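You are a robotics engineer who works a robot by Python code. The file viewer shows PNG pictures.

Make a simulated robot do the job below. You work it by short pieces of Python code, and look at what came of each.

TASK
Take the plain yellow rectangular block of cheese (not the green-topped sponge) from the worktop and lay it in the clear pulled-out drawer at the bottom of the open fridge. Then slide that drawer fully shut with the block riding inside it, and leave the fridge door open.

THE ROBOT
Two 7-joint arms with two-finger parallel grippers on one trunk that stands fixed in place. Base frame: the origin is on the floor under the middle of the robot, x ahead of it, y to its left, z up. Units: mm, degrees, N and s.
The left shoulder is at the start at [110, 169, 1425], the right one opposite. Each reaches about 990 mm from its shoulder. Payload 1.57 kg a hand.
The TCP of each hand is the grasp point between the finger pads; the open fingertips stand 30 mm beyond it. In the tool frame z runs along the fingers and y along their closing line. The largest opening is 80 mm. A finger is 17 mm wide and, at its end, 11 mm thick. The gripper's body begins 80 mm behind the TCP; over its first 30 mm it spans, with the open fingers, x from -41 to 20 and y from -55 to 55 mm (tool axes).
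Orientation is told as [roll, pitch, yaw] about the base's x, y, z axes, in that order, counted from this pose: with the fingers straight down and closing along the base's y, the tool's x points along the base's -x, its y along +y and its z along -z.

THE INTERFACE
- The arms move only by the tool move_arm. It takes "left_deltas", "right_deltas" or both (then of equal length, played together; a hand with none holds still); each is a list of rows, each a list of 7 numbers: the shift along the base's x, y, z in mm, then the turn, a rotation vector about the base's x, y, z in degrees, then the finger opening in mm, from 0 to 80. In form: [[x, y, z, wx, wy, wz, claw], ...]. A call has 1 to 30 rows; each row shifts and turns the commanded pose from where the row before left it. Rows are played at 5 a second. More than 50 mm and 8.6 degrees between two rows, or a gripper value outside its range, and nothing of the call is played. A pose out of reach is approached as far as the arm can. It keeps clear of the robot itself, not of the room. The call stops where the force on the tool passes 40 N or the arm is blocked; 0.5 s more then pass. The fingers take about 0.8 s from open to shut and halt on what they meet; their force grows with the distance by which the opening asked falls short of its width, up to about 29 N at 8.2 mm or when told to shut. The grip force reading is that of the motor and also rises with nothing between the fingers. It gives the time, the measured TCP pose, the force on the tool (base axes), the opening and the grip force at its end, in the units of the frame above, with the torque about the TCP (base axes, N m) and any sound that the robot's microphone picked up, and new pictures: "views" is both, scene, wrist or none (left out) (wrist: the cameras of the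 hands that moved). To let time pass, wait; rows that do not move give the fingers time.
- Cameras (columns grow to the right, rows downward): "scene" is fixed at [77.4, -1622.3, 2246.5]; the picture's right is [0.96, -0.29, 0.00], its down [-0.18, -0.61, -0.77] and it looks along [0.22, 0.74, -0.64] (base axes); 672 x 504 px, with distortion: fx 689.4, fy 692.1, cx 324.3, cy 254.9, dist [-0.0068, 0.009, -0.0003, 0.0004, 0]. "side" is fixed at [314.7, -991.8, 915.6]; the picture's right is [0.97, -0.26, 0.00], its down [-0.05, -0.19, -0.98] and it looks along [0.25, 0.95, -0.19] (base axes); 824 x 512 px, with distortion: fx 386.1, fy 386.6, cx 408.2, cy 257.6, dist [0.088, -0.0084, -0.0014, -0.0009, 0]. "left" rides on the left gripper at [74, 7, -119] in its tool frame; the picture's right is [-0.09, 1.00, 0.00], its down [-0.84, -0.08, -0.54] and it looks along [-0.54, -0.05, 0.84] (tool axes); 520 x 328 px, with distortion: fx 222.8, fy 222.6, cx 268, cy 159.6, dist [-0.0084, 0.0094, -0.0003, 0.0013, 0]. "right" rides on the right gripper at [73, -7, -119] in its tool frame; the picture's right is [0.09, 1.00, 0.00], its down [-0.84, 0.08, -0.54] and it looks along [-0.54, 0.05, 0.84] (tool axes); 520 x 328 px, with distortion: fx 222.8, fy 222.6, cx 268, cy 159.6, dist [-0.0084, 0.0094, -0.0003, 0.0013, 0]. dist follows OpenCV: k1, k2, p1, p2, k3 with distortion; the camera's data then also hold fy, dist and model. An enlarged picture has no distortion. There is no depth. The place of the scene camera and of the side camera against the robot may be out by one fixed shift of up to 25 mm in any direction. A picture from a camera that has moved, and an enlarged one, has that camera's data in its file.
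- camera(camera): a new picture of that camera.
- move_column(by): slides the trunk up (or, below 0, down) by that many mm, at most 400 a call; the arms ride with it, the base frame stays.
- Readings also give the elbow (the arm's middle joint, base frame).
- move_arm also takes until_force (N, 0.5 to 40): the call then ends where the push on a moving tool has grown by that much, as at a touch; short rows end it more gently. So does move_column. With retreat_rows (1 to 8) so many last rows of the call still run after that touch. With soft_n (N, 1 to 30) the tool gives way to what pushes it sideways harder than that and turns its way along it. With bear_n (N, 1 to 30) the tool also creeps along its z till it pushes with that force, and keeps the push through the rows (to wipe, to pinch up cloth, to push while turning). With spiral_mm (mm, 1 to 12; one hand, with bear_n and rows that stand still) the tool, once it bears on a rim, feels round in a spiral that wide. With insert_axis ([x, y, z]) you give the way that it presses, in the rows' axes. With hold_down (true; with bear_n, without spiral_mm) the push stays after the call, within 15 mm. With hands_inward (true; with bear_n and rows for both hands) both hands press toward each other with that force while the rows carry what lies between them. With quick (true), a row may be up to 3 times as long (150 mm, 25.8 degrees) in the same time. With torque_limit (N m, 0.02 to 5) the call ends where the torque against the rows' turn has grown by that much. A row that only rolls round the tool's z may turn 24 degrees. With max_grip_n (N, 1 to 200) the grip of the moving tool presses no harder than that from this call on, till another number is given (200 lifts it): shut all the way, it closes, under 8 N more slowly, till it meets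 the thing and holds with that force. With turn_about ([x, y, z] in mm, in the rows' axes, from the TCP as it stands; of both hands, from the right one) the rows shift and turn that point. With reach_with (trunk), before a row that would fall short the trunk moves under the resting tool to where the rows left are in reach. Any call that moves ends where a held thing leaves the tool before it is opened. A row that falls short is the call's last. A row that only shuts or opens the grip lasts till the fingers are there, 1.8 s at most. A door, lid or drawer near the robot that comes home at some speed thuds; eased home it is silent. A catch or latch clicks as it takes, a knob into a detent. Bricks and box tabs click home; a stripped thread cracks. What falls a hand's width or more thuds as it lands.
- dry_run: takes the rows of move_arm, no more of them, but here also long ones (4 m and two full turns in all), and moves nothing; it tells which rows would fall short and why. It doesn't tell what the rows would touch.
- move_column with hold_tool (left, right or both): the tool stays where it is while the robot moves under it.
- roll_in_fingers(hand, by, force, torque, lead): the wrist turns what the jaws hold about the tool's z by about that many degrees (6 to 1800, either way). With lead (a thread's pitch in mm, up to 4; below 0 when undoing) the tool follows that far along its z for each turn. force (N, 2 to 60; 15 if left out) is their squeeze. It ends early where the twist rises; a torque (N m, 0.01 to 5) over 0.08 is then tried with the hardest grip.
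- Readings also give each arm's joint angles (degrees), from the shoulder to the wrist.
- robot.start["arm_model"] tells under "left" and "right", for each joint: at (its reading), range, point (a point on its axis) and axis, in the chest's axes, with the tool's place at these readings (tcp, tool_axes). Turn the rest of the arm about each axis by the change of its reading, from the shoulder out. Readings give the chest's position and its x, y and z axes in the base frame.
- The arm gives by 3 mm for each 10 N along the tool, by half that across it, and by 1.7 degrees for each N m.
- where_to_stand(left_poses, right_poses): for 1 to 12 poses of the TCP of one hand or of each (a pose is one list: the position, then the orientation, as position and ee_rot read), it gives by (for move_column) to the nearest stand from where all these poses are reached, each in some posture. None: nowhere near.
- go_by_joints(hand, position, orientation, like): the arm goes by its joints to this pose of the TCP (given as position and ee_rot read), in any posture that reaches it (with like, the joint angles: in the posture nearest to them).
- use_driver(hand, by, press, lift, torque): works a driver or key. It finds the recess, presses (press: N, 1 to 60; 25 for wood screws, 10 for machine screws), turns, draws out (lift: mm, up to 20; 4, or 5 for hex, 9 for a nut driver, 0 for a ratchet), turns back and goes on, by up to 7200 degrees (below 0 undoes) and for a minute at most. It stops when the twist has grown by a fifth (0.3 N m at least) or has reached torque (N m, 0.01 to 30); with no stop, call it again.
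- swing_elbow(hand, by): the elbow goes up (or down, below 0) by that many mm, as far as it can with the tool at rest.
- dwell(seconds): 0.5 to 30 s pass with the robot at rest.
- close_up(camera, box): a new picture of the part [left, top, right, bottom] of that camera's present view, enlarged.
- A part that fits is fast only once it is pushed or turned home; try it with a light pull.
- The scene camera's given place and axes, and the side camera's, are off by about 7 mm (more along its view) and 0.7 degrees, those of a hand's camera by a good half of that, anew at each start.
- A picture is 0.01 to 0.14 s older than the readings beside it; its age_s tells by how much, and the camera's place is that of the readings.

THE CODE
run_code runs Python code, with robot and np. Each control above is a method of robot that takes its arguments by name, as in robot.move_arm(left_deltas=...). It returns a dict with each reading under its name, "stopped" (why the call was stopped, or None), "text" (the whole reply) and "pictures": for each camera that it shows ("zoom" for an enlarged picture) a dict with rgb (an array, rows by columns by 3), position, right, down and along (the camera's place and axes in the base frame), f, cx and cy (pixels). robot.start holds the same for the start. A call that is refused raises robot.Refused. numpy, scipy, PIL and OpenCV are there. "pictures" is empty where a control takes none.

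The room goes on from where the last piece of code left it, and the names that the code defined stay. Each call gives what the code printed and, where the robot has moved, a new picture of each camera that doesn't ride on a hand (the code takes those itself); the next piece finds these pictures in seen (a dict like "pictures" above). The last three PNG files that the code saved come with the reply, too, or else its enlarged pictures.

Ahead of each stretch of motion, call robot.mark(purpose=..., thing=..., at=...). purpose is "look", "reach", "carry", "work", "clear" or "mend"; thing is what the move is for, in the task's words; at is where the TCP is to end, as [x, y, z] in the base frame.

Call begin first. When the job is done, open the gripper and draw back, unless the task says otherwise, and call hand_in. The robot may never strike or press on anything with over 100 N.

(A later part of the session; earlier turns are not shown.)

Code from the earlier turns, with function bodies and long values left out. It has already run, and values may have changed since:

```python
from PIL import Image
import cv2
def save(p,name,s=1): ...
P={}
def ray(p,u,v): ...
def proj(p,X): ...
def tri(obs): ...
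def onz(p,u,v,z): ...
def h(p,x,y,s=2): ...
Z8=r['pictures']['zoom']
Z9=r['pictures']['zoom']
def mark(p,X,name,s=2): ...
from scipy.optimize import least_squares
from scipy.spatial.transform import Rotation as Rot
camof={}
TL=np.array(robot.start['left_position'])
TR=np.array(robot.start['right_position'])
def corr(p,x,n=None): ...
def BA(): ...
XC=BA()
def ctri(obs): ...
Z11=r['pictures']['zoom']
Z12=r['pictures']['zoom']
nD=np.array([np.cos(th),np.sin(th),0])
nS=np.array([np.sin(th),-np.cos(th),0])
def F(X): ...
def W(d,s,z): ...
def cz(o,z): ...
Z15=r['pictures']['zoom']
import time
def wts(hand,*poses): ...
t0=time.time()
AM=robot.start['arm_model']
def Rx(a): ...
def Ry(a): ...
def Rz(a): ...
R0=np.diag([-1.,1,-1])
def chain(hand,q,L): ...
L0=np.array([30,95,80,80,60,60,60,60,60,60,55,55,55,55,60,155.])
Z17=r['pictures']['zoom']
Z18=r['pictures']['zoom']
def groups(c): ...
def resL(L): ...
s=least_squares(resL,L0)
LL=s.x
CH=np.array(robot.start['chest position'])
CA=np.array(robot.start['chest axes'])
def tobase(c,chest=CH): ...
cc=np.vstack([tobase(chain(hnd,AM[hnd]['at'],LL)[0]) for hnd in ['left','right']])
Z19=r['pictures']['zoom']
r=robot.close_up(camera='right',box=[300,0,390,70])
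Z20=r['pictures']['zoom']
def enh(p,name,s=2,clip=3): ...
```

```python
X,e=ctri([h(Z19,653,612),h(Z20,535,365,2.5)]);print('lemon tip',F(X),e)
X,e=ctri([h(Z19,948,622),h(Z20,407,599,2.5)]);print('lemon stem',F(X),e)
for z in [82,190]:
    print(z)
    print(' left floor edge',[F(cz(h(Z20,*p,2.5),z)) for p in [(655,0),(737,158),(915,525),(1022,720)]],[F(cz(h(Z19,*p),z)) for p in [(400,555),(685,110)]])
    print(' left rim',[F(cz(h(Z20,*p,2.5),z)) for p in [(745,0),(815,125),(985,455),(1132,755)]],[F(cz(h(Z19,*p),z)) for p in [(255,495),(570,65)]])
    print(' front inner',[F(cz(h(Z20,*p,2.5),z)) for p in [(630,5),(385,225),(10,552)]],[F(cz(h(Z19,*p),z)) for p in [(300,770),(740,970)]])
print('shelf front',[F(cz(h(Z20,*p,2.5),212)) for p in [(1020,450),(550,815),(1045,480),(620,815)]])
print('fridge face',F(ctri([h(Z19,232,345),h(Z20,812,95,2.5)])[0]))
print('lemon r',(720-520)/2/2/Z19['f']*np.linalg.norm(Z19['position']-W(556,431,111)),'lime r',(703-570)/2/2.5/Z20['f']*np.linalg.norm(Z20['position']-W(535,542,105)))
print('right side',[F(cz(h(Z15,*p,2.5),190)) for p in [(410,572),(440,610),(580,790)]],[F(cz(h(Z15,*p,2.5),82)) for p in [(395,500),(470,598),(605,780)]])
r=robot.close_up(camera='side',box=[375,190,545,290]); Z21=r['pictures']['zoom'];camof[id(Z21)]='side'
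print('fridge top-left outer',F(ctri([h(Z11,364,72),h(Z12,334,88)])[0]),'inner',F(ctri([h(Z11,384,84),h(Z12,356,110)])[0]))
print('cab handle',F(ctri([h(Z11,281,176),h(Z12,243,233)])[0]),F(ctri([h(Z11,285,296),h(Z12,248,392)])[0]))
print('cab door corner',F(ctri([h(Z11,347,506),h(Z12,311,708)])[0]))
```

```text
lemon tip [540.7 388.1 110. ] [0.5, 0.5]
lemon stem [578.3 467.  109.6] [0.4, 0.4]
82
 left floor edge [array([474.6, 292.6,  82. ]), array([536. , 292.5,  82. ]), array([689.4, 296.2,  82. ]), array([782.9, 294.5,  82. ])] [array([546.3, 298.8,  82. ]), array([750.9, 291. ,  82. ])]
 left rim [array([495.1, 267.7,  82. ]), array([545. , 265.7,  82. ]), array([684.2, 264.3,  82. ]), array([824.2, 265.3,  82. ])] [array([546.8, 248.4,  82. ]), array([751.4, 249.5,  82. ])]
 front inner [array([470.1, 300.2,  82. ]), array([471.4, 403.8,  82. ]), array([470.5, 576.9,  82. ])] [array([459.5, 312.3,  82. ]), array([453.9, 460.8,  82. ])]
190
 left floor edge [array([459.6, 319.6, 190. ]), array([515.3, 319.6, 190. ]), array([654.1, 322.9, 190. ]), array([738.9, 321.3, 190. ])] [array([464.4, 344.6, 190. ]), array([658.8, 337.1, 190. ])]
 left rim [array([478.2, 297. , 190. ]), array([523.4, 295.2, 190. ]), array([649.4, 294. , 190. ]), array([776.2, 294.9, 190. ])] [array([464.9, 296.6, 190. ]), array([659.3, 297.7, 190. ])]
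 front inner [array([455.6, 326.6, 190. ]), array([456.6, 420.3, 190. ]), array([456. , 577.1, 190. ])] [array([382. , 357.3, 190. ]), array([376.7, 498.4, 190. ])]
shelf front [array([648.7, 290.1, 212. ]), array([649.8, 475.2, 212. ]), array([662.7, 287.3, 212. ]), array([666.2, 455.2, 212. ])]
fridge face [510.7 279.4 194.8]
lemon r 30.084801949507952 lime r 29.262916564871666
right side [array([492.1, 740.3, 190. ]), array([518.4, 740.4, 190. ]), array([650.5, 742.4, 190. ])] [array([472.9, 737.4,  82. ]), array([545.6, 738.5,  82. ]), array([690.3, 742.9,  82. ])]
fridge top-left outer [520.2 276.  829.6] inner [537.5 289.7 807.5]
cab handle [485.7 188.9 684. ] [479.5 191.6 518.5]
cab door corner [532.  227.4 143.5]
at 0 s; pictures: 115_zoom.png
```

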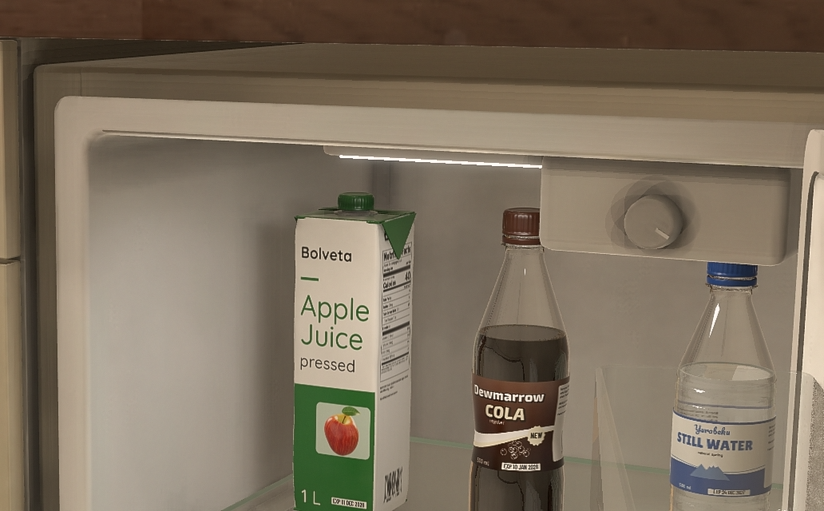

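```python
RNG=np.array(AM['right']['range'],float)
def Rtool(yaw,tilt,roll=0): return Rot.from_euler('xyz',[roll,-tilt,yaw],degrees=True).as_matrix()@R0
def fkb(hand,q,col):
    c,R,_=chain(hand,q,LL); Rs=Ry(0.003)
    return c@Rs.T+CH+[0,0,col]+np.array([1.5,0,-1.5]),Rs@R
def ik(hand,p,R,col,q0,w=0.01,mar=1.0):
    def f(q):
        c,Rq=fkb(hand,q,col)
        return np.concatenate([c[-1]-p,Rot.from_matrix(Rq@R.T).as_rotvec()*200,w*(q-q0)*[1,3,2,4,.5,3,.3]])
    s=least_squares(f,np.clip(q0,RNG[:,0]+mar+.01,RNG[:,1]-mar-.01),bounds=(RNG[:,0]+mar,RNG[:,1]-mar))
    return s.x,np.linalg.norm(s.fun[:6])
for t in [0,20,40,55]:
    print(t,[(x,round(ik('right',np.array([x,-170,119.]),Rtool(0,t),-700,np.array([5,15,0,2,0,-15,0.]))[1],1)) for x in [650,675,700,725,750,775,800,815,830,850]])
# environment boxes in (d,s,z)
BOX={'front':([450,289,76],[457,743,197]),'handle':([423,416,173],[451,617,198]),'wallL':([450,289,76],[795,297,192]),'wallR':([450,737,76],[795,743,192]),
'shelf':([648,280,199],[1000,750,220]),'shelf2':([648,280,493],[1000,750,514]),'fridgeL':([518,-1500,0],[1100,287,870]),'fridgeR':([518,745,0],[1100,820,870]),'top':([518,200,805],[1100,820,870]),
'worktop':([478,-1500,868],[1100,822,909]),'cabh':([474,180,510],[520,200,690]),'cans':([700,350,220],[900,620,345])}
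def sdbox(Q,b):
    lo,hi=np.array(b[0]),np.array(b[1]);q=np.abs(Q-(lo+hi)/2)-(hi-lo)/2
    return np.linalg.norm(np.maximum(q,0),axis=1)+np.minimum(q.max(1),0)
SPH={'lemon':([560,432,110],30),'lemon2':([553,416,110],24),'lemon3':([566,444,110],26),'tip':([544,395,110],8),'lime':([535,542,105],27)}
dd=np.array([np.cos(np.radians(64.4)),np.sin(np.radians(64.4)),0]);dn=np.array([-dd[1],dd[0],0]);do=np.array([756,-188,0.])
DOOR={'upbin':([-440,-120,580],[5,5,725]),'lowbin':([-440,-120,60],[5,5,200]),'door':([-520,-200,40],[90,-75,850])}
def clear(X,r):
    Q=np.stack([X@nD,X@nS,X[:,2]],1);o={}
    for k,b in BOX.items(): o[k]=(sdbox(Q,b)-r).min()
    for k,(c,rr) in SPH.items(): o[k]=(np.linalg.norm(Q-c,axis=1)-rr-r).min()
    Q=np.stack([(X-do)@dd,(X-do)@dn,X[:,2]],1)
    for k,b in DOOR.items(): o[k]=(sdbox(Q,b)-r).min()
    return o
def boxpts(lo,hi,st=9):
    g=[np.linspace(a,b,max(2,int((b-a)/st)+1)) for a,b in zip(lo,hi)]
    G=np.stack(np.meshgrid(*g,indexing='ij'),-1).reshape(-1,3)
    return G[((np.isclose(G,lo))|(np.isclose(G,hi))).any(1)]
def grip(w):
    a=w/2;L=[]
    for sg in (1,-1):
        L+=[boxpts([-8.5,a,-5],[8.5,a+11,30])*[1,sg,1],boxpts([-10,a,-68],[10,a+15,-5])*[1,sg,1],boxpts([-12,a,-95],[12,a+16,-68])*[1,sg,1]]
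    L.append(boxpts([-20,-55,-125],[20,55,-80],12));L.append(boxpts([-41,-30,-125],[-20,30,-80],12))
    X=np.vstack(L);r=np.zeros(len(X))
    X=np.vstack([X,[[80,-7,-129],[55,-4,-138],[0,0,-140],[0,0,-170],[0,0,-200]]]);r=np.concatenate([r,[22,12,35,35,40]])
    return X,r
G74=grip(74)
CHP=boxpts([-52,-32,0],[52,32,40],8)
def evalpose(d,s,yaw,tilt,flip=False,z=114,off=0,G=G74,cheese=True):
    # d,s: TCP ; cheese centre is 'off' further along yaw
    R=Rtool(yaw,tilt)@(Rz(np.pi) if flip else np.eye(3));p=W(d,s,z)
    X=G[0]@R.T+p;r=G[1]
    o={'g_'+k:v for k,v in clear(X,r).items()}
    if cheese:
        C=(CHP+[off,0,0])@Rz(np.radians(yaw)).T+p-[0,0,34]
        o.update({'c_'+k:v for k,v in clear(C,0).items()})
    return o,p,R
res=[]
for tilt in [10,20,30,35,40,45]:
  for yaw in range(-45,76,15):
    for d in range(500,690,10):
      for s in range(345,680,10):
        p=W(d,s,114)
        # quick reach test on the wrist point
        wv=p-Rtool(yaw,tilt)[:,2]*272-np.array([110,-168,597.])
        if np.linalg.norm(wv)>640: continue
        C=(CHP[CHP[:,2]>25][::3]+[6,0,0])@Rz(np.radians(yaw)).T+p-[0,0,34]
        Q=np.stack([C@nD,C@nS,C[:,2]],1)
        if Q[:,0].min()<465 or Q[:,1].min()<303 or min((np.linalg.norm(Q-c,axis=1)-rr).min() for c,rr in SPH.values())<6: continue
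        o,p,R=evalpose(d,s,yaw,tilt,off=12*np.sin(np.radians(tilt)))
        k=min(o,key=o.get);res.append((o[k],k,d,s,yaw,tilt,np.linalg.norm(wv)))
res.sort(reverse=True)
n=0
for r_ in res[:150]:
    _,k,d,s,yaw,tilt,wv=r_
    q,e=ik('right',W(d,s,114),Rtool(yaw,tilt),-735,np.array([-20,15,0,2,0,-15,0.]))
    if e<1 or n<8: print(round(r_[0],1),k,d,s,yaw,tilt,round(wv),round(e,1),q.round(0));n+=1
    if n>45:break
```

```text
0 [(650, np.float64(0.0)), (675, np.float64(0.0)), (700, np.float64(7.2)), (725, np.float64(22.6)), (750, np.float64(38.3)), (775, np.float64(54.3)), (800, np.float64(70.5)), (815, np.float64(80.4)), (830, np.float64(90.5)), (850, np.float64(104.1))]
20 [(650, np.float64(0.0)), (675, np.float64(0.0)), (700, np.float64(0.0)), (725, np.float64(0.0)), (750, np.float64(0.0)), (775, np.float64(5.8)), (800, np.float64(23.3)), (815, np.float64(33.9)), (830, np.float64(44.8)), (850, np.float64(59.5))]
40 [(650, np.float64(0.0)), (675, np.float64(0.0)), (700, np.float64(0.0)), (725, np.float64(0.0)), (750, np.float64(0.0)), (775, np.float64(0.0)), (800, np.float64(0.0)), (815, np.float64(0.0)), (830, np.float64(8.4)), (850, np.float64(24.7))]
55 [(650, np.float64(0.0)), (675, np.float64(0.0)), (700, np.float64(0.0)), (725, np.float64(0.0)), (750, np.float64(0.0)), (775, np.float64(0.0)), (800, np.float64(0.0)), (815, np.float64(0.0)), (830, np.float64(0.0)), (850, np.float64(12.9))]
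20.4 g_lemon 650 375 45 45 604 0.0 [-20.  19.  -3.   6.  19. -13. -32.]
19.3 g_front 630 515 15 45 623 7.9 [-21.  23.  -0.  -1. -13.  -6.  16.]
18.9 c_lemon 650 385 45 45 607 0.0 [-20.  19.  -2.   5.  22. -12. -34.]
18.9 c_lime 630 515 15 40 631 14.6 [-20.  24.  -0.  -1.  -8.  -8.  12.]
18.7 c_lemon 640 375 60 45 618 0.0 [-21.  23.   1.  -0.  47. -13. -70.]
18.6 c_lime 630 555 15 45 638 22.5 [-17.  23.  -0.  -1.  -5.  -6.   6.]
17.9 c_lemon 640 375 60 40 622 3.8 [-22.  24.   1.  -1.  39. -14. -63.]
17.9 g_shelf 650 385 45 40 614 0.0 [-23.  22.  -1.   2.  21. -12. -33.]
17.9 g_shelf 650 375 45 40 611 0.0 [-23.  21.  -2.   3.  17. -13. -29.]
16.9 c_lemon 650 395 45 45 610 0.0 [-20.  20.  -2.   4.  25. -12. -38.]
15.5 g_shelf 660 375 45 45 612 0.0 [-23.  21.  -1.   2.  25. -11. -36.]
15.2 c_lemon3 650 405 45 45 613 0.0 [-21.  21.  -1.   2.  30. -11. -43.]
14.9 g_lemon2 660 385 45 45 615 0.1 [-25.  23.   0.  -0.  33.  -9. -45.]
14.5 g_wallL 640 365 60 45 614 0.0 [-19.  21.  -1.   3.  39. -14. -61.]
13.6 c_lemon 640 375 45 40 602 0.0 [-20.  19.  -3.   7.  13. -15. -27.]
13.4 c_lemon 650 395 30 45 601 0.0 [-24.  18.  -3.   6.  -2. -12.  -2.]
13.3 c_lemon 630 365 60 40 611 0.0 [-18.  20.  -2.   5.  28. -17. -52.]
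13.2 g_front 640 375 45 45 596 0.0 [-19.  17.  -3.   8.  16. -14. -30.]
13.1 g_wallL 660 365 45 45 609 0.0 [-23.  20.  -2.   4.  20. -11. -32.]
13.1 g_wallL 650 365 45 45 601 0.0 [-21.  18.  -3.   7.  16. -13. -29.]
13.1 g_wallL 640 365 45 45 593 0.0 [-20.  17.  -4.   9.  14. -14. -28.]
13.1 g_wallL 650 365 45 40 608 0.0 [-22.  20.  -3.   5.  14. -14. -26.]
13.1 g_wallL 640 365 45 40 600 0.0 [-20.  18.  -4.   7.  11. -16. -25.]
13.1 g_wallL 640 365 45 35 609 0.0 [-23.  21.  -3.   5.  10. -16. -23.]
13.0 c_lemon 640 375 45 35 612 0.0 [-23.  21.  -2.   3.  13. -15. -26.]
12.5 c_lemon 630 365 60 35 618 0.0 [-23.  24.   0.   0.  29. -15. -53.]
12.4 c_lemon 630 365 45 30 613 0.0 [-23.  22.  -2.   4.   8. -17. -21.]
11.5 g_front 630 365 45 35 601 0.0 [-20.  19.  -4.   7.   8. -18. -22.]
10.4 c_lemon 650 405 30 45 603 0.0 [-24.  19.  -2.   6.   0. -11.  -4.]
10.2 g_front 630 365 60 45 606 0.0 [-16.  19.  -3.   6.  33. -16. -56.]
9.9 c_lemon 640 385 30 40 598 0.0 [-24.  18.  -3.   8.  -4. -15.  -0.]
9.7 g_shelf 650 385 30 40 606 0.0 [-26.  20.  -2.   5.  -3. -13.   0.]
9.7 g_shelf 650 405 30 40 612 0.0 [-25.  21.  -1.   3.   1. -12.  -3.]
9.7 g_shelf 650 395 30 40 609 0.0 [-25.  20.  -2.   4.  -1. -12.  -1.]
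9.5 c_lemon 640 385 45 45 599 0.0 [-19.  18.  -3.   7.  19. -14. -32.]
9.5 c_lemon 640 385 30 35 608 0.0 [-25.  21.  -2.   5.  -3. -15.   0.]
9.5 c_lemon3 650 435 30 45 612 0.0 [-23.  21.  -1.   2.   8.  -9. -11.]
9.3 c_lemon 630 375 60 45 610 0.0 [-16.  19.  -2.   5.  36. -16. -59.]
at 0 s; pictures: none, as the robot has not moved
```

```python
def search(tilts,yaws,ds,ss,flip,hand='right',top=12,extra=0):
    res=[];sh=np.array([110,-168 if hand=='right' else 170,597.])
    for tilt in tilts:
      for yaw in yaws:
        off=12*np.sin(np.radians(tilt))+extra
        Cl=(CHP[np.isclose(CHP[:,2],30,atol=5)]+[off,0,0])@Rz(np.radians(yaw)).T-[0,0,34];zt=Rtool(yaw,tilt)[:,2]
        for d in ds:
          for s in ss:
            p=W(d,s,114);wv=p-zt*272-sh
            if np.linalg.norm(wv)>622: continue
            C=Cl+p;Q=np.stack([C@nD,C@nS,C[:,2]],1)
            if Q[:,0].min()<462 or Q[:,1].min()<301 or min((np.linalg.norm(Q-c,axis=1)-rr).min() for c,rr in SPH.values())<4: continue
            o,p,R=evalpose(d,s,yaw,tilt,flip,off=off)
            k=min(o,key=o.get);res.append((o[k],k,d,s,yaw,tilt,np.linalg.norm(wv)))
    res.sort(reverse=True);n=0
    for r_ in res[:80]:
        _,k,d,s,yaw,tilt,wv=r_
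        q,e=ik(hand,W(d,s,114),Rtool(yaw,tilt),-735,np.array([-20 if hand=='right' else 0,15,0,2,0,-15,0.]))
        if e<1: print(round(r_[0],1),k,d,s,yaw,tilt,round(wv),round(e,1),q.round(0));n+=1
        if n>=top:break
print('front-left');search([0,15],range(30,181,10),range(490,560,5),range(335,480,5),False,top=5)
print('flip left/mid');search([15,25,35,45],range(0,76,15),range(580,690,10),range(345,560,10),True,top=10)
print('right side');search([35,45,55],range(-45,46,15),range(500,620,10),range(590,680,10),True,top=6)
print('noflip, extra offset');search([25,30,35,40,45],range(30,61,5),range(600,680,10),range(350,420,5),False,top=12,extra=10)
```

```text
front-left
0.5 g_wallL 520 350 50 15 561 0.0 [-18.  14.  -7.  16.  -5. -32. -24.]
0.5 g_wallL 515 350 50 15 556 0.0 [-19.  14.  -6.  17.  -3. -32. -25.]
-0.9 g_wallL 520 350 50 0 618 0.0 [-13.  25. -11.   1.  -6. -27. -15.]
-2.8 g_wallL 530 350 40 15 566 0.0 [-16.  15. -10.  15. -11. -31. -14.]
-2.9 g_tip 525 350 50 15 565 0.0 [-17.  15.  -8.  16.  -5. -31. -24.]
flip left/mid
14.3 g_lemon2 660 395 30 45 609 0.0 [-26.  20.  -2.   3.  -1. -10.  -1.]
13.8 g_lemon 660 375 45 45 612 0.0 [-23.  21.  -1.   2.  25. -11. -36.]
13.1 g_wallL 660 365 45 45 609 0.0 [-23.  20.  -2.   4.  20. -11. -32.]
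13.1 g_wallL 650 365 45 45 601 0.0 [-21.  18.  -3.   7.  16. -13. -29.]
13.1 g_wallL 640 365 45 45 593 0.0 [-20.  17.  -4.   9.  14. -14. -28.]
13.1 g_wallL 630 365 45 45 584 0.0 [-19.  15.  -4.  11.  14. -16. -28.]
13.1 g_wallL 640 365 45 35 609 0.0 [-23.  21.  -3.   5.  10. -16. -23.]
13.0 c_lemon 640 375 45 35 612 0.0 [-23.  21.  -2.   3.  13. -15. -26.]
12.9 c_lemon 630 365 45 35 601 0.0 [-20.  19.  -4.   7.   8. -18. -22.]
12.5 c_lemon 630 365 60 35 618 0.0 [-23.  24.   0.   0.  29. -15. -53.]
right side
-7.5 g_handle 510 610 45 55 621 0.0 [  4.  21.   2.  -0.  68. -15. -95.]
-7.6 g_handle 530 620 15 35 614 0.0 [ -9.  22.   2.   2.  10. -14. -14.]
-7.6 g_handle 520 630 15 35 612 0.0 [ -9.  22.   2.   3.  12. -14. -16.]
-7.6 g_handle 520 630 0 35 612 0.0 [-13.  22.   2.   3.  -5. -14.  12.]
-7.6 g_handle 520 620 15 35 606 0.0 [-11.  20.   4.   5.  12. -16. -14.]
-7.6 g_handle 520 620 0 35 607 0.0 [-16.  20.   4.   5.  -3. -16.  12.]
noflip, extra offset
20.9 g_wallL 650 370 50 45 608 0.0 [-20.  19.  -2.   5.  26. -13. -42.]
20.5 g_lemon 650 385 45 45 607 0.0 [-20.  19.  -2.   5.  22. -12. -34.]
20.5 g_lemon 650 380 45 45 605 0.0 [-20.  19.  -3.   5.  20. -12. -33.]
20.4 g_lemon 650 375 45 45 604 0.0 [-20.  19.  -3.   6.  19. -13. -32.]
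20.3 g_lemon 650 390 45 45 608 0.0 [-20.  20.  -2.   4.  23. -12. -36.]
20.3 g_front 640 385 55 40 618 0.8 [-23.  24.   1.  -1.  36. -13. -57.]
20.3 g_front 640 380 55 40 616 0.0 [-21.  22.  -0.   1.  32. -14. -52.]
20.3 g_front 640 375 55 40 614 0.0 [-21.  22.  -1.   2.  29. -14. -49.]
20.3 g_front 640 370 55 40 613 0.0 [-20.  21.  -2.   3.  27. -15. -47.]
20.2 g_front 640 375 60 45 618 0.0 [-21.  23.   1.  -0.  47. -13. -70.]
20.2 g_shelf 640 375 45 35 612 0.0 [-23.  21.  -2.   3.  13. -15. -26.]
20.1 g_lemon2 650 375 50 45 610 0.0 [-20.  20.  -2.   4.  28. -13. -44.]
at 0 s; pictures: none, as the robot has not moved
```

```python
for tilt in [36,40]:
    off=12*np.sin(np.radians(tilt))+9
    print('tilt',tilt,'off',off);ds=list(range(500,661,10));print('    ',' '.join('%3d'%d for d in ds))
    for z in list(range(290,119,-10))+[114]:
        print(z,'',' '.join('%3d'%min(evalpose(d,372,46,tilt,z=z,off=off)[0].values()) for d in ds))
for col in [0,-100,-200,-300]:
    for p in [[632,119,943],[590,90,1040],[520,0,1000]]:
        q,e=ik('right',np.array(p,float),Rtool(34,38),col,np.array(AM['right']['at']))
        print(col,p,q.round(0),round(e,1))
print(wts('right',[632,119,943,0,-38,34]),wts('right',list(W(640,375,114+38))+[0,-38,45]))
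print('bottle top',ctri([h(Z8,778,515,1.5),(P['scene'],368,133)]))
print('tap spout',F(ctri([h(Z8,87,748,1.5),h(Z9,68,325,1.5)])[0]))
```

```text
tilt 36 off 16.053423027509677
     500 510 520 530 540 550 560 570 580 590 600 610 620 630 640 650 660
290   35  33  32  32  32  30  30  30  30  30  30  21  11   1  -8 -18 -28
280   35  33  32  32  32  30  30  27  26  26  26  21  11   1  -8 -18 -28
270   35  33  32  32  32  30  25  18  16  16  16  16  11   1  -8 -18 -28
260   29  33  32  32  32  29  20  11   6   6   6   6   6   1  -8 -18 -28
250   20  25  32  32  32  29  19   9   0  -4  -4  -4  -4  -4  -8 -18 -28
240   11  18  27  32  32  29  19   9   0  -7  -7  -7  -7  -7  -8 -18 -26
230    6  16  26  28  28  28  19   9   0  -8  -8  -8  -8  -8  -9 -16 -16
220    6  16  26  26  26  26  19   9   0 -10 -10 -10 -10 -10 -10 -10 -10
210    6  16  26  26  26  26  19   9   0  -9  -9  -9  -9  -9  -9 -10 -10
200    6  16  24  24  24  24  19   9   0  -7  -7  -7  -7  -7  -7  -8 -10
190    6  16  23  23  22  22  19   9   3   3   3   3   3   3   1  -2  -8
180    6  14  14  14  13  12  14  13  13  13  13  13  13  13   7   1  -5
170    5   5   5   4   4   3   4   4   4   4   6  10  15  20  13   5  -2
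160   -3  -3  -3  -3  -4  -5  -3  -4  -4  -4  -1   1   8  16  19  10   2
150   -9  -9  -9 -10 -12 -13 -10 -10 -11 -11 -11  -5   2  12  21  16   8
140  -10 -10 -10 -12 -19 -17 -13 -11 -11 -21 -19  -9   0  10  20  14   8
130  -10 -10 -15 -19 -16 -19 -16 -12 -12 -21 -19  -9   0  10  20  11   1
120  -10 -11 -11 -18 -17 -17 -17 -18 -14 -21 -19  -9   0  10  20  11   1
114  -11 -10 -10 -15 -18 -17 -18 -21 -17 -21 -19  -9   0  10  20  11   1
tilt 40 off 16.71345131623847
     500 510 520 530 540 550 560 570 580 590 600 610 620 630 640 650 660
290   36  33  32  32  32  31  30  30  30  30  30  20  10   0  -9 -19 -29
280   36  33  32  32  32  31  30  27  26  26  26  20  10   0  -9 -19 -29
270   36  33  32  32  32  31  24  18  16  16  16  16  10   0  -9 -19 -29
260   29  33  32  32  32  29  19  10   6   6   6   6   6   0  -9 -19 -29
250   20  25  32  32  32  28  18   8  -1  -4  -4  -4  -4  -4  -9 -19 -29
240   11  19  28  32  32  28  18   8  -1  -7  -7  -7  -7  -7  -9 -19 -26
230    7  17  27  28  28  28  18   8  -1  -8  -8  -8  -8  -8  -9 -16 -16
220    7  17  26  26  26  26  18   8  -1 -10 -10 -10 -10 -10 -10 -10 -10
210    7  17  26  26  26  26  18   8  -1  -9  -9  -9  -9  -9  -9  -9  -9
200    7  17  23  23  23  23  18   8  -1  -7  -7  -7  -7  -7  -7  -7 -10
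190    7  17  23  23  23  23  18   9   3   3   3   3   3   3   2  -1  -8
180    7  14  14  14  13  13  14  13  11   8   8   9  13  13   8   1  -5
170    5   5   5   4   4   4   4   4   2  -1  -1   0   5  13  14   6   0
160   -3  -3  -3  -3  -4  -4  -3  -4  -4 -10 -11  -8   0   8  18  12   5
150   -9  -9  -9 -10 -12 -12 -10 -10 -11 -17 -21 -13  -3   6  16  19  12
140  -10 -10 -10 -13 -19 -17 -12 -11 -11 -17 -23 -13  -3   6  16  18  10
130  -10 -10 -16 -18 -16 -18 -16 -12 -12 -17 -23 -13  -3   6  16  17   7
120  -10 -10 -13 -18 -17 -18 -17 -19 -15 -17 -23 -13  -3   6  16  17   7
114  -10 -10 -12 -17 -18 -16 -18 -22 -17 -17 -23 -13  -3   6  16  17   7
0 [632, 119, 943] [-11.   9. -21.  25. -28. -29. -25.] 0.0
0 [590, 90, 1040] [-22.  10. -22.  32. -39. -37. -33.] 0.0
0 [520, 0, 1000] [-21.   8. -35.  36. -65. -35. -61.] 27.5
-100 [632, 119, 943] [-13.  12. -25.  27. -38. -34. -27.] 0.0
-100 [590, 90, 1040] [-17.  15. -35.  30. -68. -38. -41.] 0.0
-100 [520, 0, 1000] [ 42.  30. -35.   8.  18. -38.  -3.] 152.0
-200 [632, 119, 943] [ -8.  17. -32.  26. -51. -37. -28.] 0.0
-200 [590, 90, 1040] [ 33.  35. -35.  12.  17. -38.  15.] 61.6
-200 [520, 0, 1000] [ 49.  36. -35.  10.  40. -38.   6.] 129.5
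-300 [632, 119, 943] [ 23.  29. -35.  14.  -7. -38.   7.] 30.0
-300 [590, 90, 1040] [ 38.  36. -35.  15.  24. -38.  18.] 32.9
-300 [520, 0, 1000] [ 57.  36. -35.  14.  49. -38.  12.] 99.3
0.0 -700.0
bottle top (array([ 776.5,  119.5, 1158.6]), [9.7, 9.7])
tap spout [ 837.2  -52.6 1117.5]
at 0 s; pictures: scene, side
```

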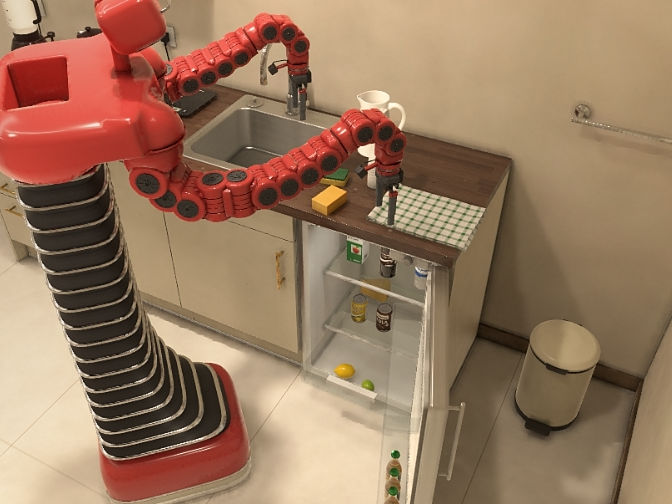

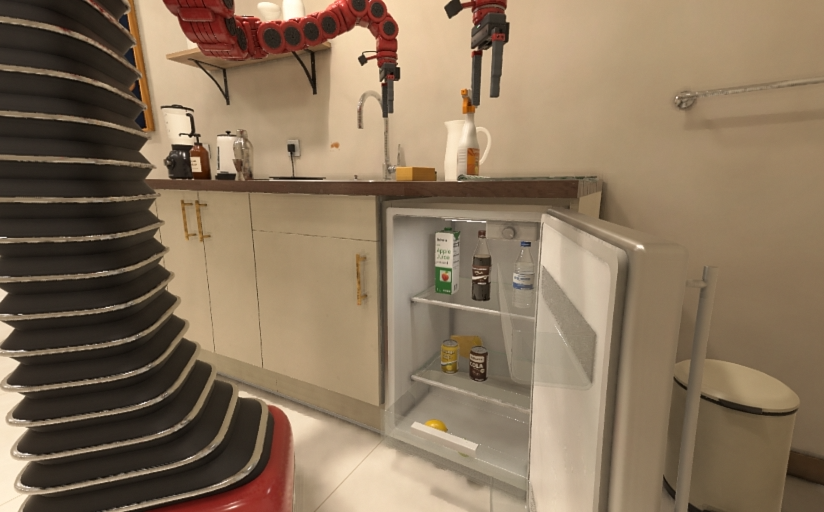

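```python
from scipy.optimize import minimize
G64=grip(63)
def cheese_tool(tilt,off,hz):  # cheese points in tool frame for a flat grasp
    R=Rtool(0,tilt); return (CHP+[off,0,-hz])@R
def clr(x,CT,G=G64,full=False):
    d,s,z,yaw,tilt=x;R=Rtool(yaw,tilt);p=W(d,s,z)
    o={'g_'+k:v for k,v in clear(G[0]@R.T+p,G[1]).items()}
    if CT is not None: o.update({'c_'+k:v for k,v in clear(CT@R.T+p,0).items()})
    if full: k=min(o,key=o.get);return round(o[k],1),k
    return np.array(list(o.values()))
def reach(x):
    d,s,z,yaw,tilt=x;return np.linalg.norm(W(d,s,z)-Rtool(yaw,tilt)[:,2]*272-np.array([110,-168,597.]))
for T,off in [(36,14),(40,14)]:
    CT=cheese_tool(T,off,35);print('grasp tilt',T)
    for d in [540,560,575,590,605,620,635]:
        def f(v):
            x=[d,*v];c=clr(x,CT)
            return np.log(np.exp(-c/2).sum())*2+max(0,reach(x)-608)*.5+.01*(v[2]-46)**2+.004*(v[3]-T)**2+.02*v[1]
        s=minimize(f,[365,180,46,T-5],method='Nelder-Mead',options=dict(maxfev=250,xatol=.5,fatol=.05,initial_simplex=np.array([[365,180,46,T-5],[372,180,46,T-5],[365,172,46,T-5],[365,180,40,T-5],[365,180,46,T-12]])))
        print(d,s.x.round(0),clr([d,*s.x],CT,full=True),round(reach([d,*s.x])))
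print('carry')
for d,s,z in [(470,420,1000),(400,480,1020),(370,500,1030),(370,540,1030),(370,540,1060)]:
    for yaw,t in [(34,36),(20,25),(10,20)]:
        q,e=ik('right',W(d,s,z),Rtool(yaw,t),0,np.array([-11,9,-21,25,-28,-29,-25.]));print(d,s,z,yaw,t,q.round(0),round(e,1))
```

```text
grasp tilt 36
540 [509. 404.  45.  25.] (np.float64(102.3), 'c_cans') 563
560 [377. 208.  45.  13.] (np.float64(28.5), 'c_shelf') 583
575 [373. 197.  46.  10.] (np.float64(27.5), 'c_shelf') 608
590 [372. 188.  47.  14.] (np.float64(26.0), 'c_shelf') 608
605 [370. 182.  45.  18.] (np.float64(24.8), 'c_shelf') 608
620 [368. 176.  45.  22.] (np.float64(24.3), 'g_wallL') 608
635 [367. 160.  45.  34.] (np.float64(21.6), 'c_lemon') 589
grasp tilt 40
540 [509. 406.  45.  26.] (np.float64(103.9), 'c_cans') 558
560 [375. 212.  45.  13.] (np.float64(29.9), 'c_shelf') 582
575 [373. 201.  48.  10.] (np.float64(28.7), 'c_shelf') 608
590 [373. 190.  47.  14.] (np.float64(27.5), 'c_shelf') 607
605 [371. 182.  45.  19.] (np.float64(26.3), 'c_shelf') 606
620 [370. 176.  45.  23.] (np.float64(24.9), 'c_shelf') 605
635 [367. 162.  45.  35.] (np.float64(21.7), 'g_shelf') 586
carry
470 420 1000 34 36 [ -6.   9. -25.  29. -36. -35. -40.] 0.0
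470 420 1000 20 25 [ -7.  12. -25.  26. -47. -37. -20.] 0.0
470 420 1000 10 20 [ -6.  14. -25.  24. -50. -38.  -7.] 0.0
400 480 1020 34 36 [  4.   9. -31.  31. -46. -38. -58.] 0.0
400 480 1020 20 25 [  2.  11. -31.  28. -59. -38. -39.] 0.0
400 480 1020 10 20 [  5.  12. -33.  26. -65. -38. -26.] 0.0
370 500 1030 34 36 [  8.   9. -35.  32. -54. -38. -67.] 3.6
370 500 1030 20 25 [  7.  11. -35.  29. -66. -38. -47.] 0.0
370 500 1030 10 20 [  7.  12. -35.  27. -71. -38. -33.] 2.8
370 540 1030 34 36 [ 20.  10. -35.  29. -47. -38. -64.] 1.7
370 540 1030 20 25 [ 17.  12. -35.  27. -59. -38. -45.] 0.0
370 540 1030 10 20 [ 18.  13. -35.  25. -63. -38. -31.] 1.9
370 540 1060 34 36 [ 16.  11. -35.  30. -50. -38. -63.] 13.8
370 540 1060 20 25 [ 14.  13. -35.  27. -63. -38. -45.] 11.3
370 540 1060 10 20 [ 14.  14. -35.  26. -67. -38. -32.] 14.5
at 0 s; pictures: none, as the robot has not moved
```

```python
CT=cheese_tool(36,14,35)
ARMR=np.array([60,62,58,55,55,55,52,50,50,48,46,44,44,42,40])
def armclear(hand,q,col):
    c,R=fkb(hand,q,col);X=np.vstack([c[1:15],(c[1:14]+c[2:15])/2]);r=np.concatenate([ARMR[1:],ARMR[1:14]])
    o=clear(X,r);k=min(o,key=o.get);return round(o[k]),k
out=[]
for d in [360,375,390]:
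  for s in [480,520,560]:
    for z in [990,1010]:
      for yaw,t in [(34,36),(25,30),(25,20),(15,30),(35,20)]:
        q,e=ik('right',W(d,s,z),Rtool(yaw,t),0,np.array([4,9,-31,31,-46,-38,-58.]),mar=2)
        if e<.5:
            m=min(clr([d,s,z+c,yaw,t],CT,full=True) for c in [-60,-90,-120,-300,-400,-738])
            out.append((m,d,s,z,yaw,t,q.round(0),min(armclear('right',q,c) for c in [0,-150,-300,-450,-600,-738]),fkb('right',q,-738)[0][:14,2].min().round()))
out.sort(key=lambda a:-a[0][0])
for o in out[:12]: print(*o)
print(fkb('right',out[0][6],-738)[0].round(0))
sc=corr(P['scene'],XC)
print('base floor pts',onz(sc,250,470,20),onz(sc,110,500,20),onz(sc,246,440,100))
print('left furniture',[F(onz(sc,u,v,0)) for u,v in [(20,262),(35,255),(140,300),(180,322)]])
r=robot.close_up(camera='scene',box=[0,150,200,340]); Z22=r['pictures']['zoom']
r=robot.close_up(camera='side',box=[0,300,330,512]); Z23=r['pictures']['zoom']
G=[[x,y,z] for x,y in [(300,0),(300,-200),(250,-150),(200,-150)] for z in (0,200,300)]
mark(corr(Z23,XC,'side'),G,'a.png',1.3);mark(sc,G+[[-160,637,400],[-160,637,0],[-160,637,900]],'b.png',2);save(Z22,'c.png',1.5)
```

```text
(np.float64(32.3), 'c_handle') 360 480 1010 15 30 [ -6.   9. -30.  33. -62. -37. -45.] (147, 'worktop') 364.0
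(np.float64(32.3), 'c_handle') 360 520 1010 15 30 [  4.  10. -30.  31. -56. -37. -44.] (147, 'worktop') 364.0
(np.float64(32.3), 'c_handle') 360 560 1010 25 30 [ 21.  10. -34.  27. -50. -37. -53.] (119, 'upbin') 378.0
(np.float64(32.3), 'c_handle') 360 560 1010 15 30 [ 13.  10. -29.  29. -48. -37. -42.] (129, 'upbin') 364.0
(np.float64(32.2), 'c_worktop') 375 560 1010 34 36 [ 26.  10. -33.  27. -39. -37. -61.] (111, 'upbin') 372.0
(np.float64(29.9), 'c_worktop') 375 480 1010 25 30 [  1.   9. -33.  32. -60. -37. -54.] (138, 'worktop') 374.0
(np.float64(29.9), 'c_worktop') 375 520 1010 25 30 [ 11.  10. -33.  29. -54. -37. -52.] (138, 'worktop') 375.0
(np.float64(29.9), 'c_worktop') 375 560 1010 25 30 [ 21.  11. -32.  26. -45. -37. -49.] (114, 'upbin') 374.0
(np.float64(29.7), 'c_worktop') 375 480 1010 15 30 [ -5.   9. -30.  32. -60. -36. -42.] (132, 'worktop') 363.0
(np.float64(29.7), 'c_worktop') 375 520 1010 15 30 [  4.  10. -29.  30. -53. -37. -41.] (132, 'worktop') 362.0
(np.float64(29.7), 'c_worktop') 375 560 1010 15 30 [ 13.  11. -27.  28. -44. -37. -38.] (124, 'upbin') 361.0
(np.float64(19.0), 'c_handle') 360 560 990 34 36 [ 25.   8. -32.  28. -37. -37. -64.] (116, 'upbin') 362.0
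[[ 111. -168.  686.]
 [ 113. -168.  596.]
 [ 121. -167.  546.]
 [ 139. -165.  489.]
 [ 165. -162.  438.]
 [ 184. -131.  393.]
 [ 191.  -83.  369.]
 [ 225.  -38.  361.]
 [ 276.  -12.  375.]
 [ 327.  -15.  406.]
 [ 360.  -45.  443.]
 [ 392.  -74.  478.]
 [ 442. -100.  483.]
 [ 491. -112.  454.]
 [ 519. -104.  402.]
 [ 591.  -84.  266.]]
base floor pts [ 243.8 -178.1   20. ] [-254.4 -147.6   20. ] [ 251.3 -103.9  100. ]
left furniture [array([  518.6, -1368.5,     0. ]), array([  593.7, -1342.7,     0. ]), array([ 582.5, -656.7,    0. ]), array([ 553.5, -402.3,    0. ])]
at 0 s; pictures: a.png, b.png, c.png
```

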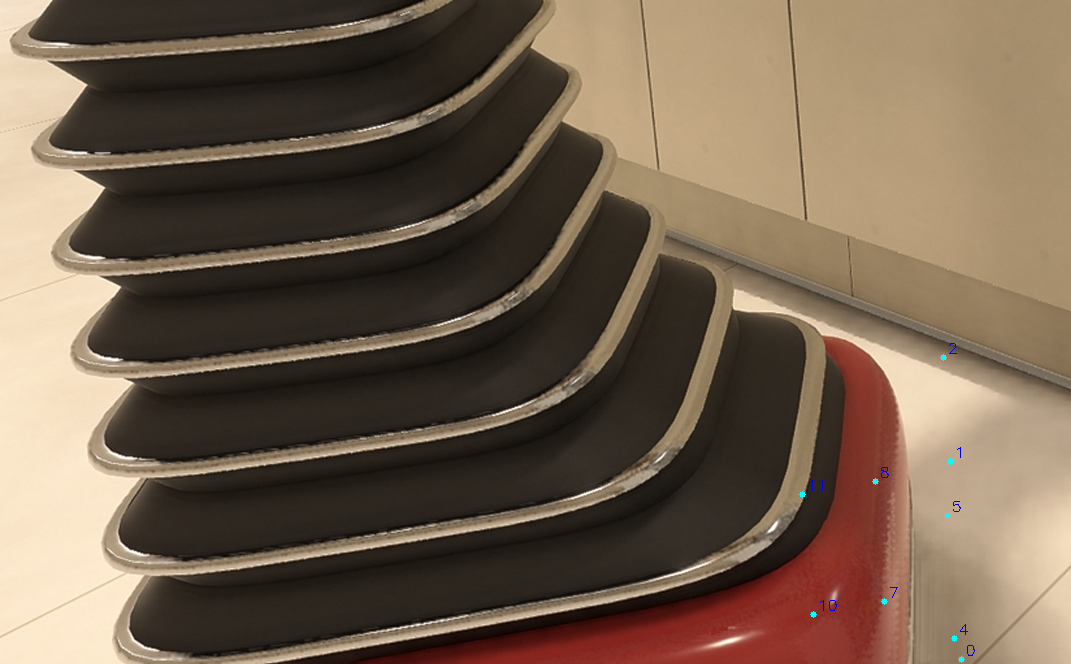

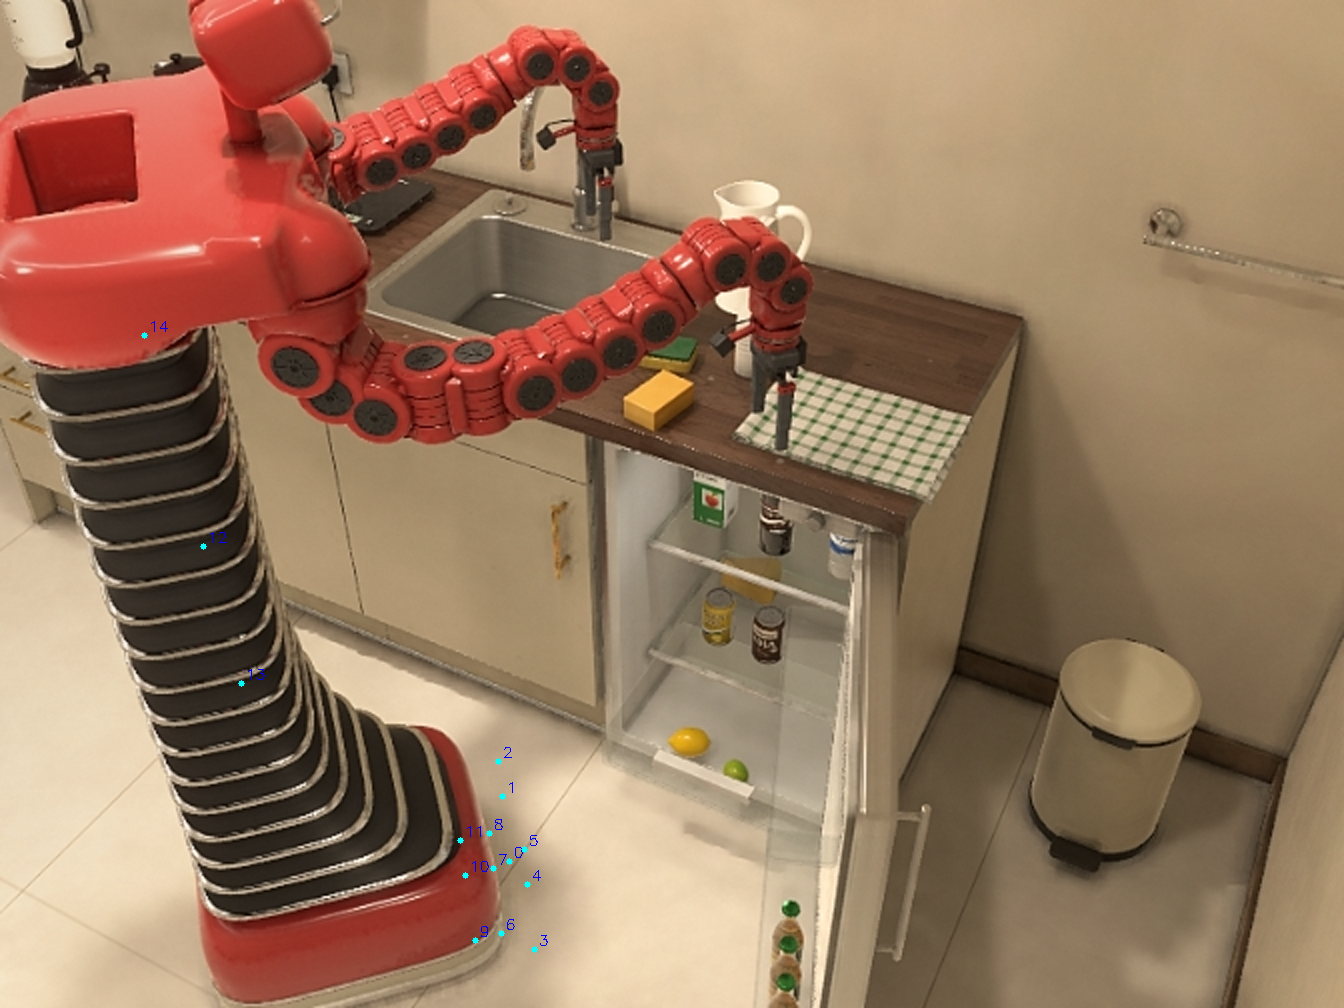

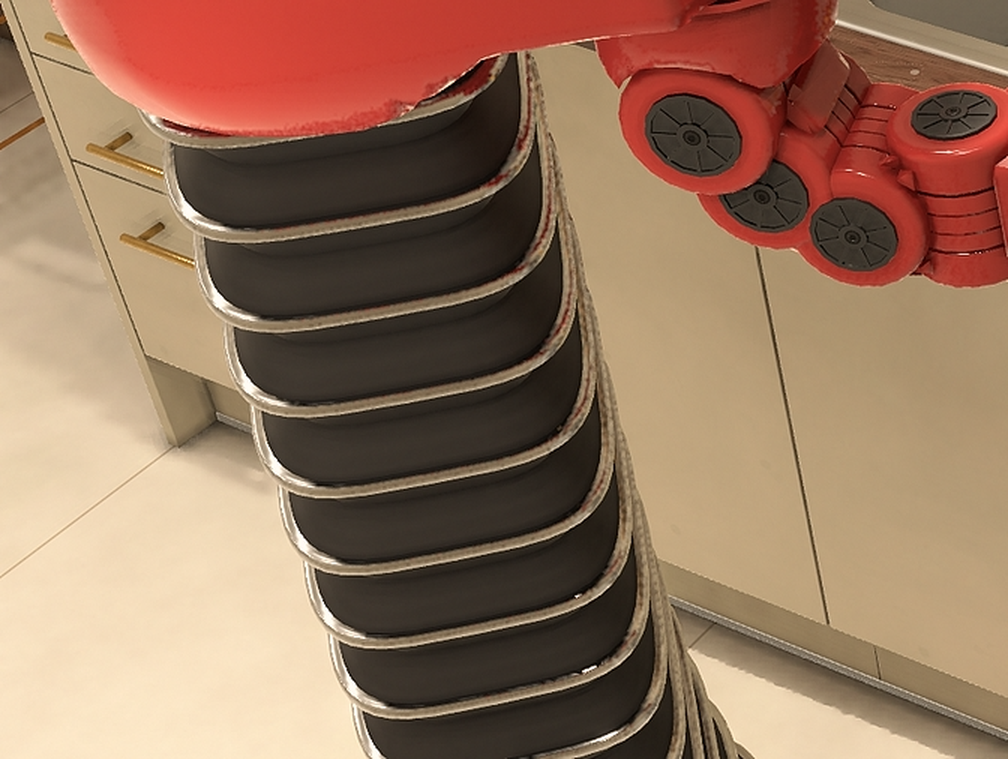

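```python
from scipy.spatial.transform import Slerp
from scipy.interpolate import CubicSpline, PchipInterpolator
def Rof(e): return Rot.from_euler('xyz',e,degrees=True).as_matrix()@R0
def rows_from(ps,Rs,ws):
    out=[]
    for i in range(1,len(ps)):
        out.append([float(v) for v in list(ps[i]-ps[i-1])+list(np.degrees(Rot.from_matrix(Rs[i]@Rs[i-1].T).as_rotvec()))+[ws[i] if hasattr(ws,'__len__') else ws]])
    return out
def ease(n,a=0.25):
    t=(np.arange(n)+.5)/n; v=np.minimum(1,np.minimum(t,1-t)/a+.15); return np.concatenate([[0],np.cumsum(v)/v.sum()])
def path(wps,n,e=None):
    # wps: list of (pos,R); smooth path through them
    Pp=np.array([w[0] for w in wps],float);Rr=Rot.from_matrix([w[1] for w in wps])
    rv=np.degrees((Rr*Rr[0].inv()).as_rotvec())
    ds=np.sqrt(np.linalg.norm(np.diff(Pp,axis=0),axis=1)**2+(4*np.linalg.norm(np.diff(rv,axis=0),axis=1))**2)
    u=np.concatenate([[0],np.cumsum(ds)])/ds.sum();t=ease(n) if e is None else e
    f=PchipInterpolator(u,np.hstack([Pp,rv]));Y=f(np.clip(t,0,1))
    return Y[:,:3],[(Rot.from_rotvec(np.radians(y[3:]))*Rr[0]).as_matrix() for y in Y]
def show(r):
    print('stopped:',r['stopped'])
    for k in r:
        if k not in('text','pictures','stopped','chest axes'): print(' ',k,np.round(r[k],2).tolist() if not isinstance(r[k],(str,type(None))) else r[k])
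N=26
CC=np.array([644.8,127.6,0]);YAW=33.9;ua=np.array([np.cos(np.radians(YAW)),np.sin(np.radians(YAW)),0])
GR=CC-14*ua+[0,0,944];PRE=GR-25*ua+[0,0,70]
pr,Rr=path([(TR,Rof([0,0,0])),((665,-20,1075),Rtool(17,22)),(PRE,Rtool(YAW,36))],N)
rowsR=rows_from(pr,Rr,80)
SL=np.array([110,169,0.]);t=ease(N,.2)
pl=np.array([SL+Rz(np.radians(99*a))@(TL-SL) for a in t]);Rl=[Rz(np.radians(99*a))@Rof([.1,.1,0]) for a in t]
rowsL=rows_from(pl,Rl,80)
print(np.abs(np.array(rowsL)).max(0),max(np.linalg.norm(r[:3]) for r in rowsL),pl[-1],F(pl[-1]),PRE)
print(robot.dry_run(left_deltas=rowsL,right_deltas=rowsR)['text'])
# continue the dry run through grasp and carry
wp=[(TR,Rof([0,0,0])),((665,-20,1075),Rtool(17,22)),(PRE,Rtool(YAW,36)),(GR,Rtool(YAW,36)),(GR+[-5,-5,40],Rtool(YAW,36)),(W(450,450,1008),Rtool(28,34)),(W(368,520,1012),Rtool(20,30))]
print(robot.dry_run(right_deltas=rows_from([np.array(w[0],float) for w in wp],[w[1] for w in wp],80))['text'])
```

```text
[4.18591009e+01 3.51127642e+01 0.00000000e+00 1.00325632e-17
 1.64123041e-17 4.44406077e+00 8.00000000e+01] 41.86281876899431 [-162.09155645  635.2761359  1156.9       ] [ 332.6 -565.  1156.9] [ 612.42952088  105.84794075 1014.        ]
left hand would fall short: row 19, 20, 21, 22, 23, 24, 25, 26 (row 19: joint 1, 2, 6 at its end (1 is at the shoulder); short by 43.0 mm and 4.0 degrees; another posture of the arm reaches the last pose; with reach_with the robot looks for a place from which the rows are in reach)
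right hand would fall short: row 11 (row 11: joint 3, 6 at its end (1 is at the shoulder); short by 15.0 mm and 2.0 degrees; another posture of the arm reaches the last pose; with reach_with the robot looks for a place from which the rows are in reach)
right hand would fall short: row 1 (row 1: joint 3, 6 at its end (1 is at the shoulder); short by 58.0 mm and 10.0 degrees; another posture of the arm reaches the last pose; with reach_with the robot looks for a place from which the rows are in reach)
at 0 s; pictures: scene, side
```

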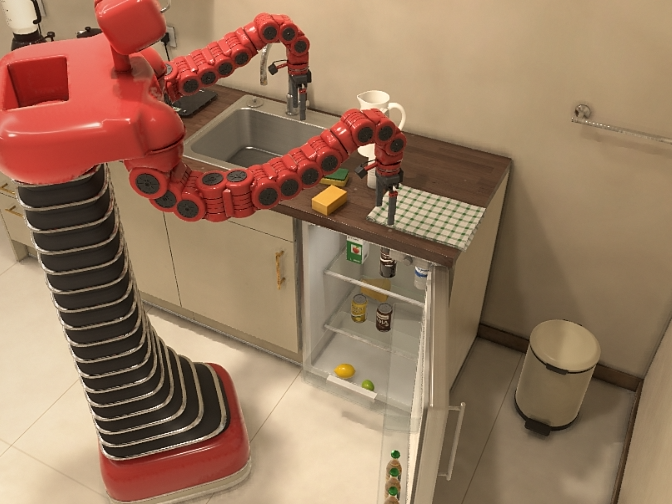

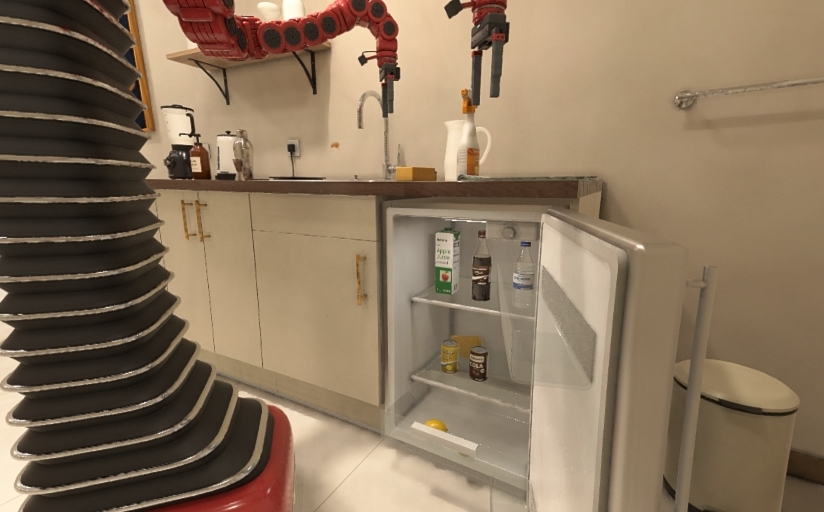

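```python
def jpath(hand,qs,us,t,col,p0,Rs0,p1=None,R1=None):
    f=PchipInterpolator(us,np.array(qs,float));Q=f(np.clip(t,0,1))
    fk=[fkb(hand,q,col) for q in Q];ps=np.array([c[-1] for c,R in fk]);Rs=[R for c,R in fk]
    e0=p0-ps[0];r0=Rot.from_matrix(Rs0@Rs[0].T).as_rotvec()
    e1=np.zeros(3) if p1 is None else p1-ps[-1];r1=np.zeros(3) if R1 is None else Rot.from_matrix(R1@Rs[-1].T).as_rotvec()
    return np.array([p+e0*(1-a)+e1*a for p,a in zip(ps,t)]),[Rot.from_rotvec(r0*(1-a)+r1*a).as_matrix()@R for R,a in zip(Rs,t)],Q
qR0=np.array(AM['right']['at']);qL0=np.array(AM['left']['at'])
qpre,e=ik('right',PRE,Rtool(YAW,36),0,np.array([-8,13,-25,24,-25,-30,-25.]),mar=4);print(qpre.round(0),e)
N=28
pr,Rr,Q=jpath('right',[qR0,qpre],[0,1],ease(N),0,TR,Rof([0,0,0]),PRE,Rtool(YAW,36))
print(pr[::4].round(0))
rowsR=rows_from(pr,Rr,80)
for qe,qm in [([122,27,0,8,0,-33,0],[100,30,-26,11,12,-37,0]),([125,28,-3,6,0,-31,0],[103,31,-25,9,12,-37,0])]:
    pl,Rl,Q=jpath('left',[qL0,qm,qe],[0,.42,1],ease(N,.18),0,TL,Rof([.1,.1,0]))
    rowsL=rows_from(pl,Rl,80)
    print(np.array([F(p) for p in pl[::3]]).round(0).tolist(),F(pl[-1]),max(np.linalg.norm(r[:3]) for r in rowsL))
    print(robot.dry_run(left_deltas=rowsL,right_deltas=rowsR)['text'])
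```

```text
[-13.  10. -28.  28. -45. -33. -32.] 0.0010609457103913904
[[ 708. -180. 1105.]
 [ 719. -143. 1094.]
 [ 729.  -61. 1078.]
 [ 721.   19. 1068.]
 [ 698.   79. 1062.]
 [ 665.  111. 1051.]
 [ 631.  114. 1029.]
 [ 612.  106. 1014.]]
[[692.0, 173.0, 1157.0], [716.0, 149.0, 1164.0], [765.0, 75.0, 1181.0], [803.0, -30.0, 1193.0], [814.0, -147.0, 1187.0], [798.0, -274.0, 1169.0], [742.0, -418.0, 1142.0], [635.0, -555.0, 1107.0], [480.0, -657.0, 1066.0], [362.0, -693.0, 1040.0]] [ 346.5 -695.7 1036.4] 64.64600080499099
every row is in reach
[[692.0, 173.0, 1157.0], [718.0, 136.0, 1160.0], [764.0, 40.0, 1167.0], [793.0, -78.0, 1169.0], [794.0, -201.0, 1162.0], [768.0, -325.0, 1146.0], [708.0, -454.0, 1123.0], [609.0, -572.0, 1093.0], [478.0, -661.0, 1058.0], [381.0, -697.0, 1036.0]] [ 368.7 -699.8 1032.5] 54.587698831011785
every row is in reach
at 0 s; pictures: scene, side
```

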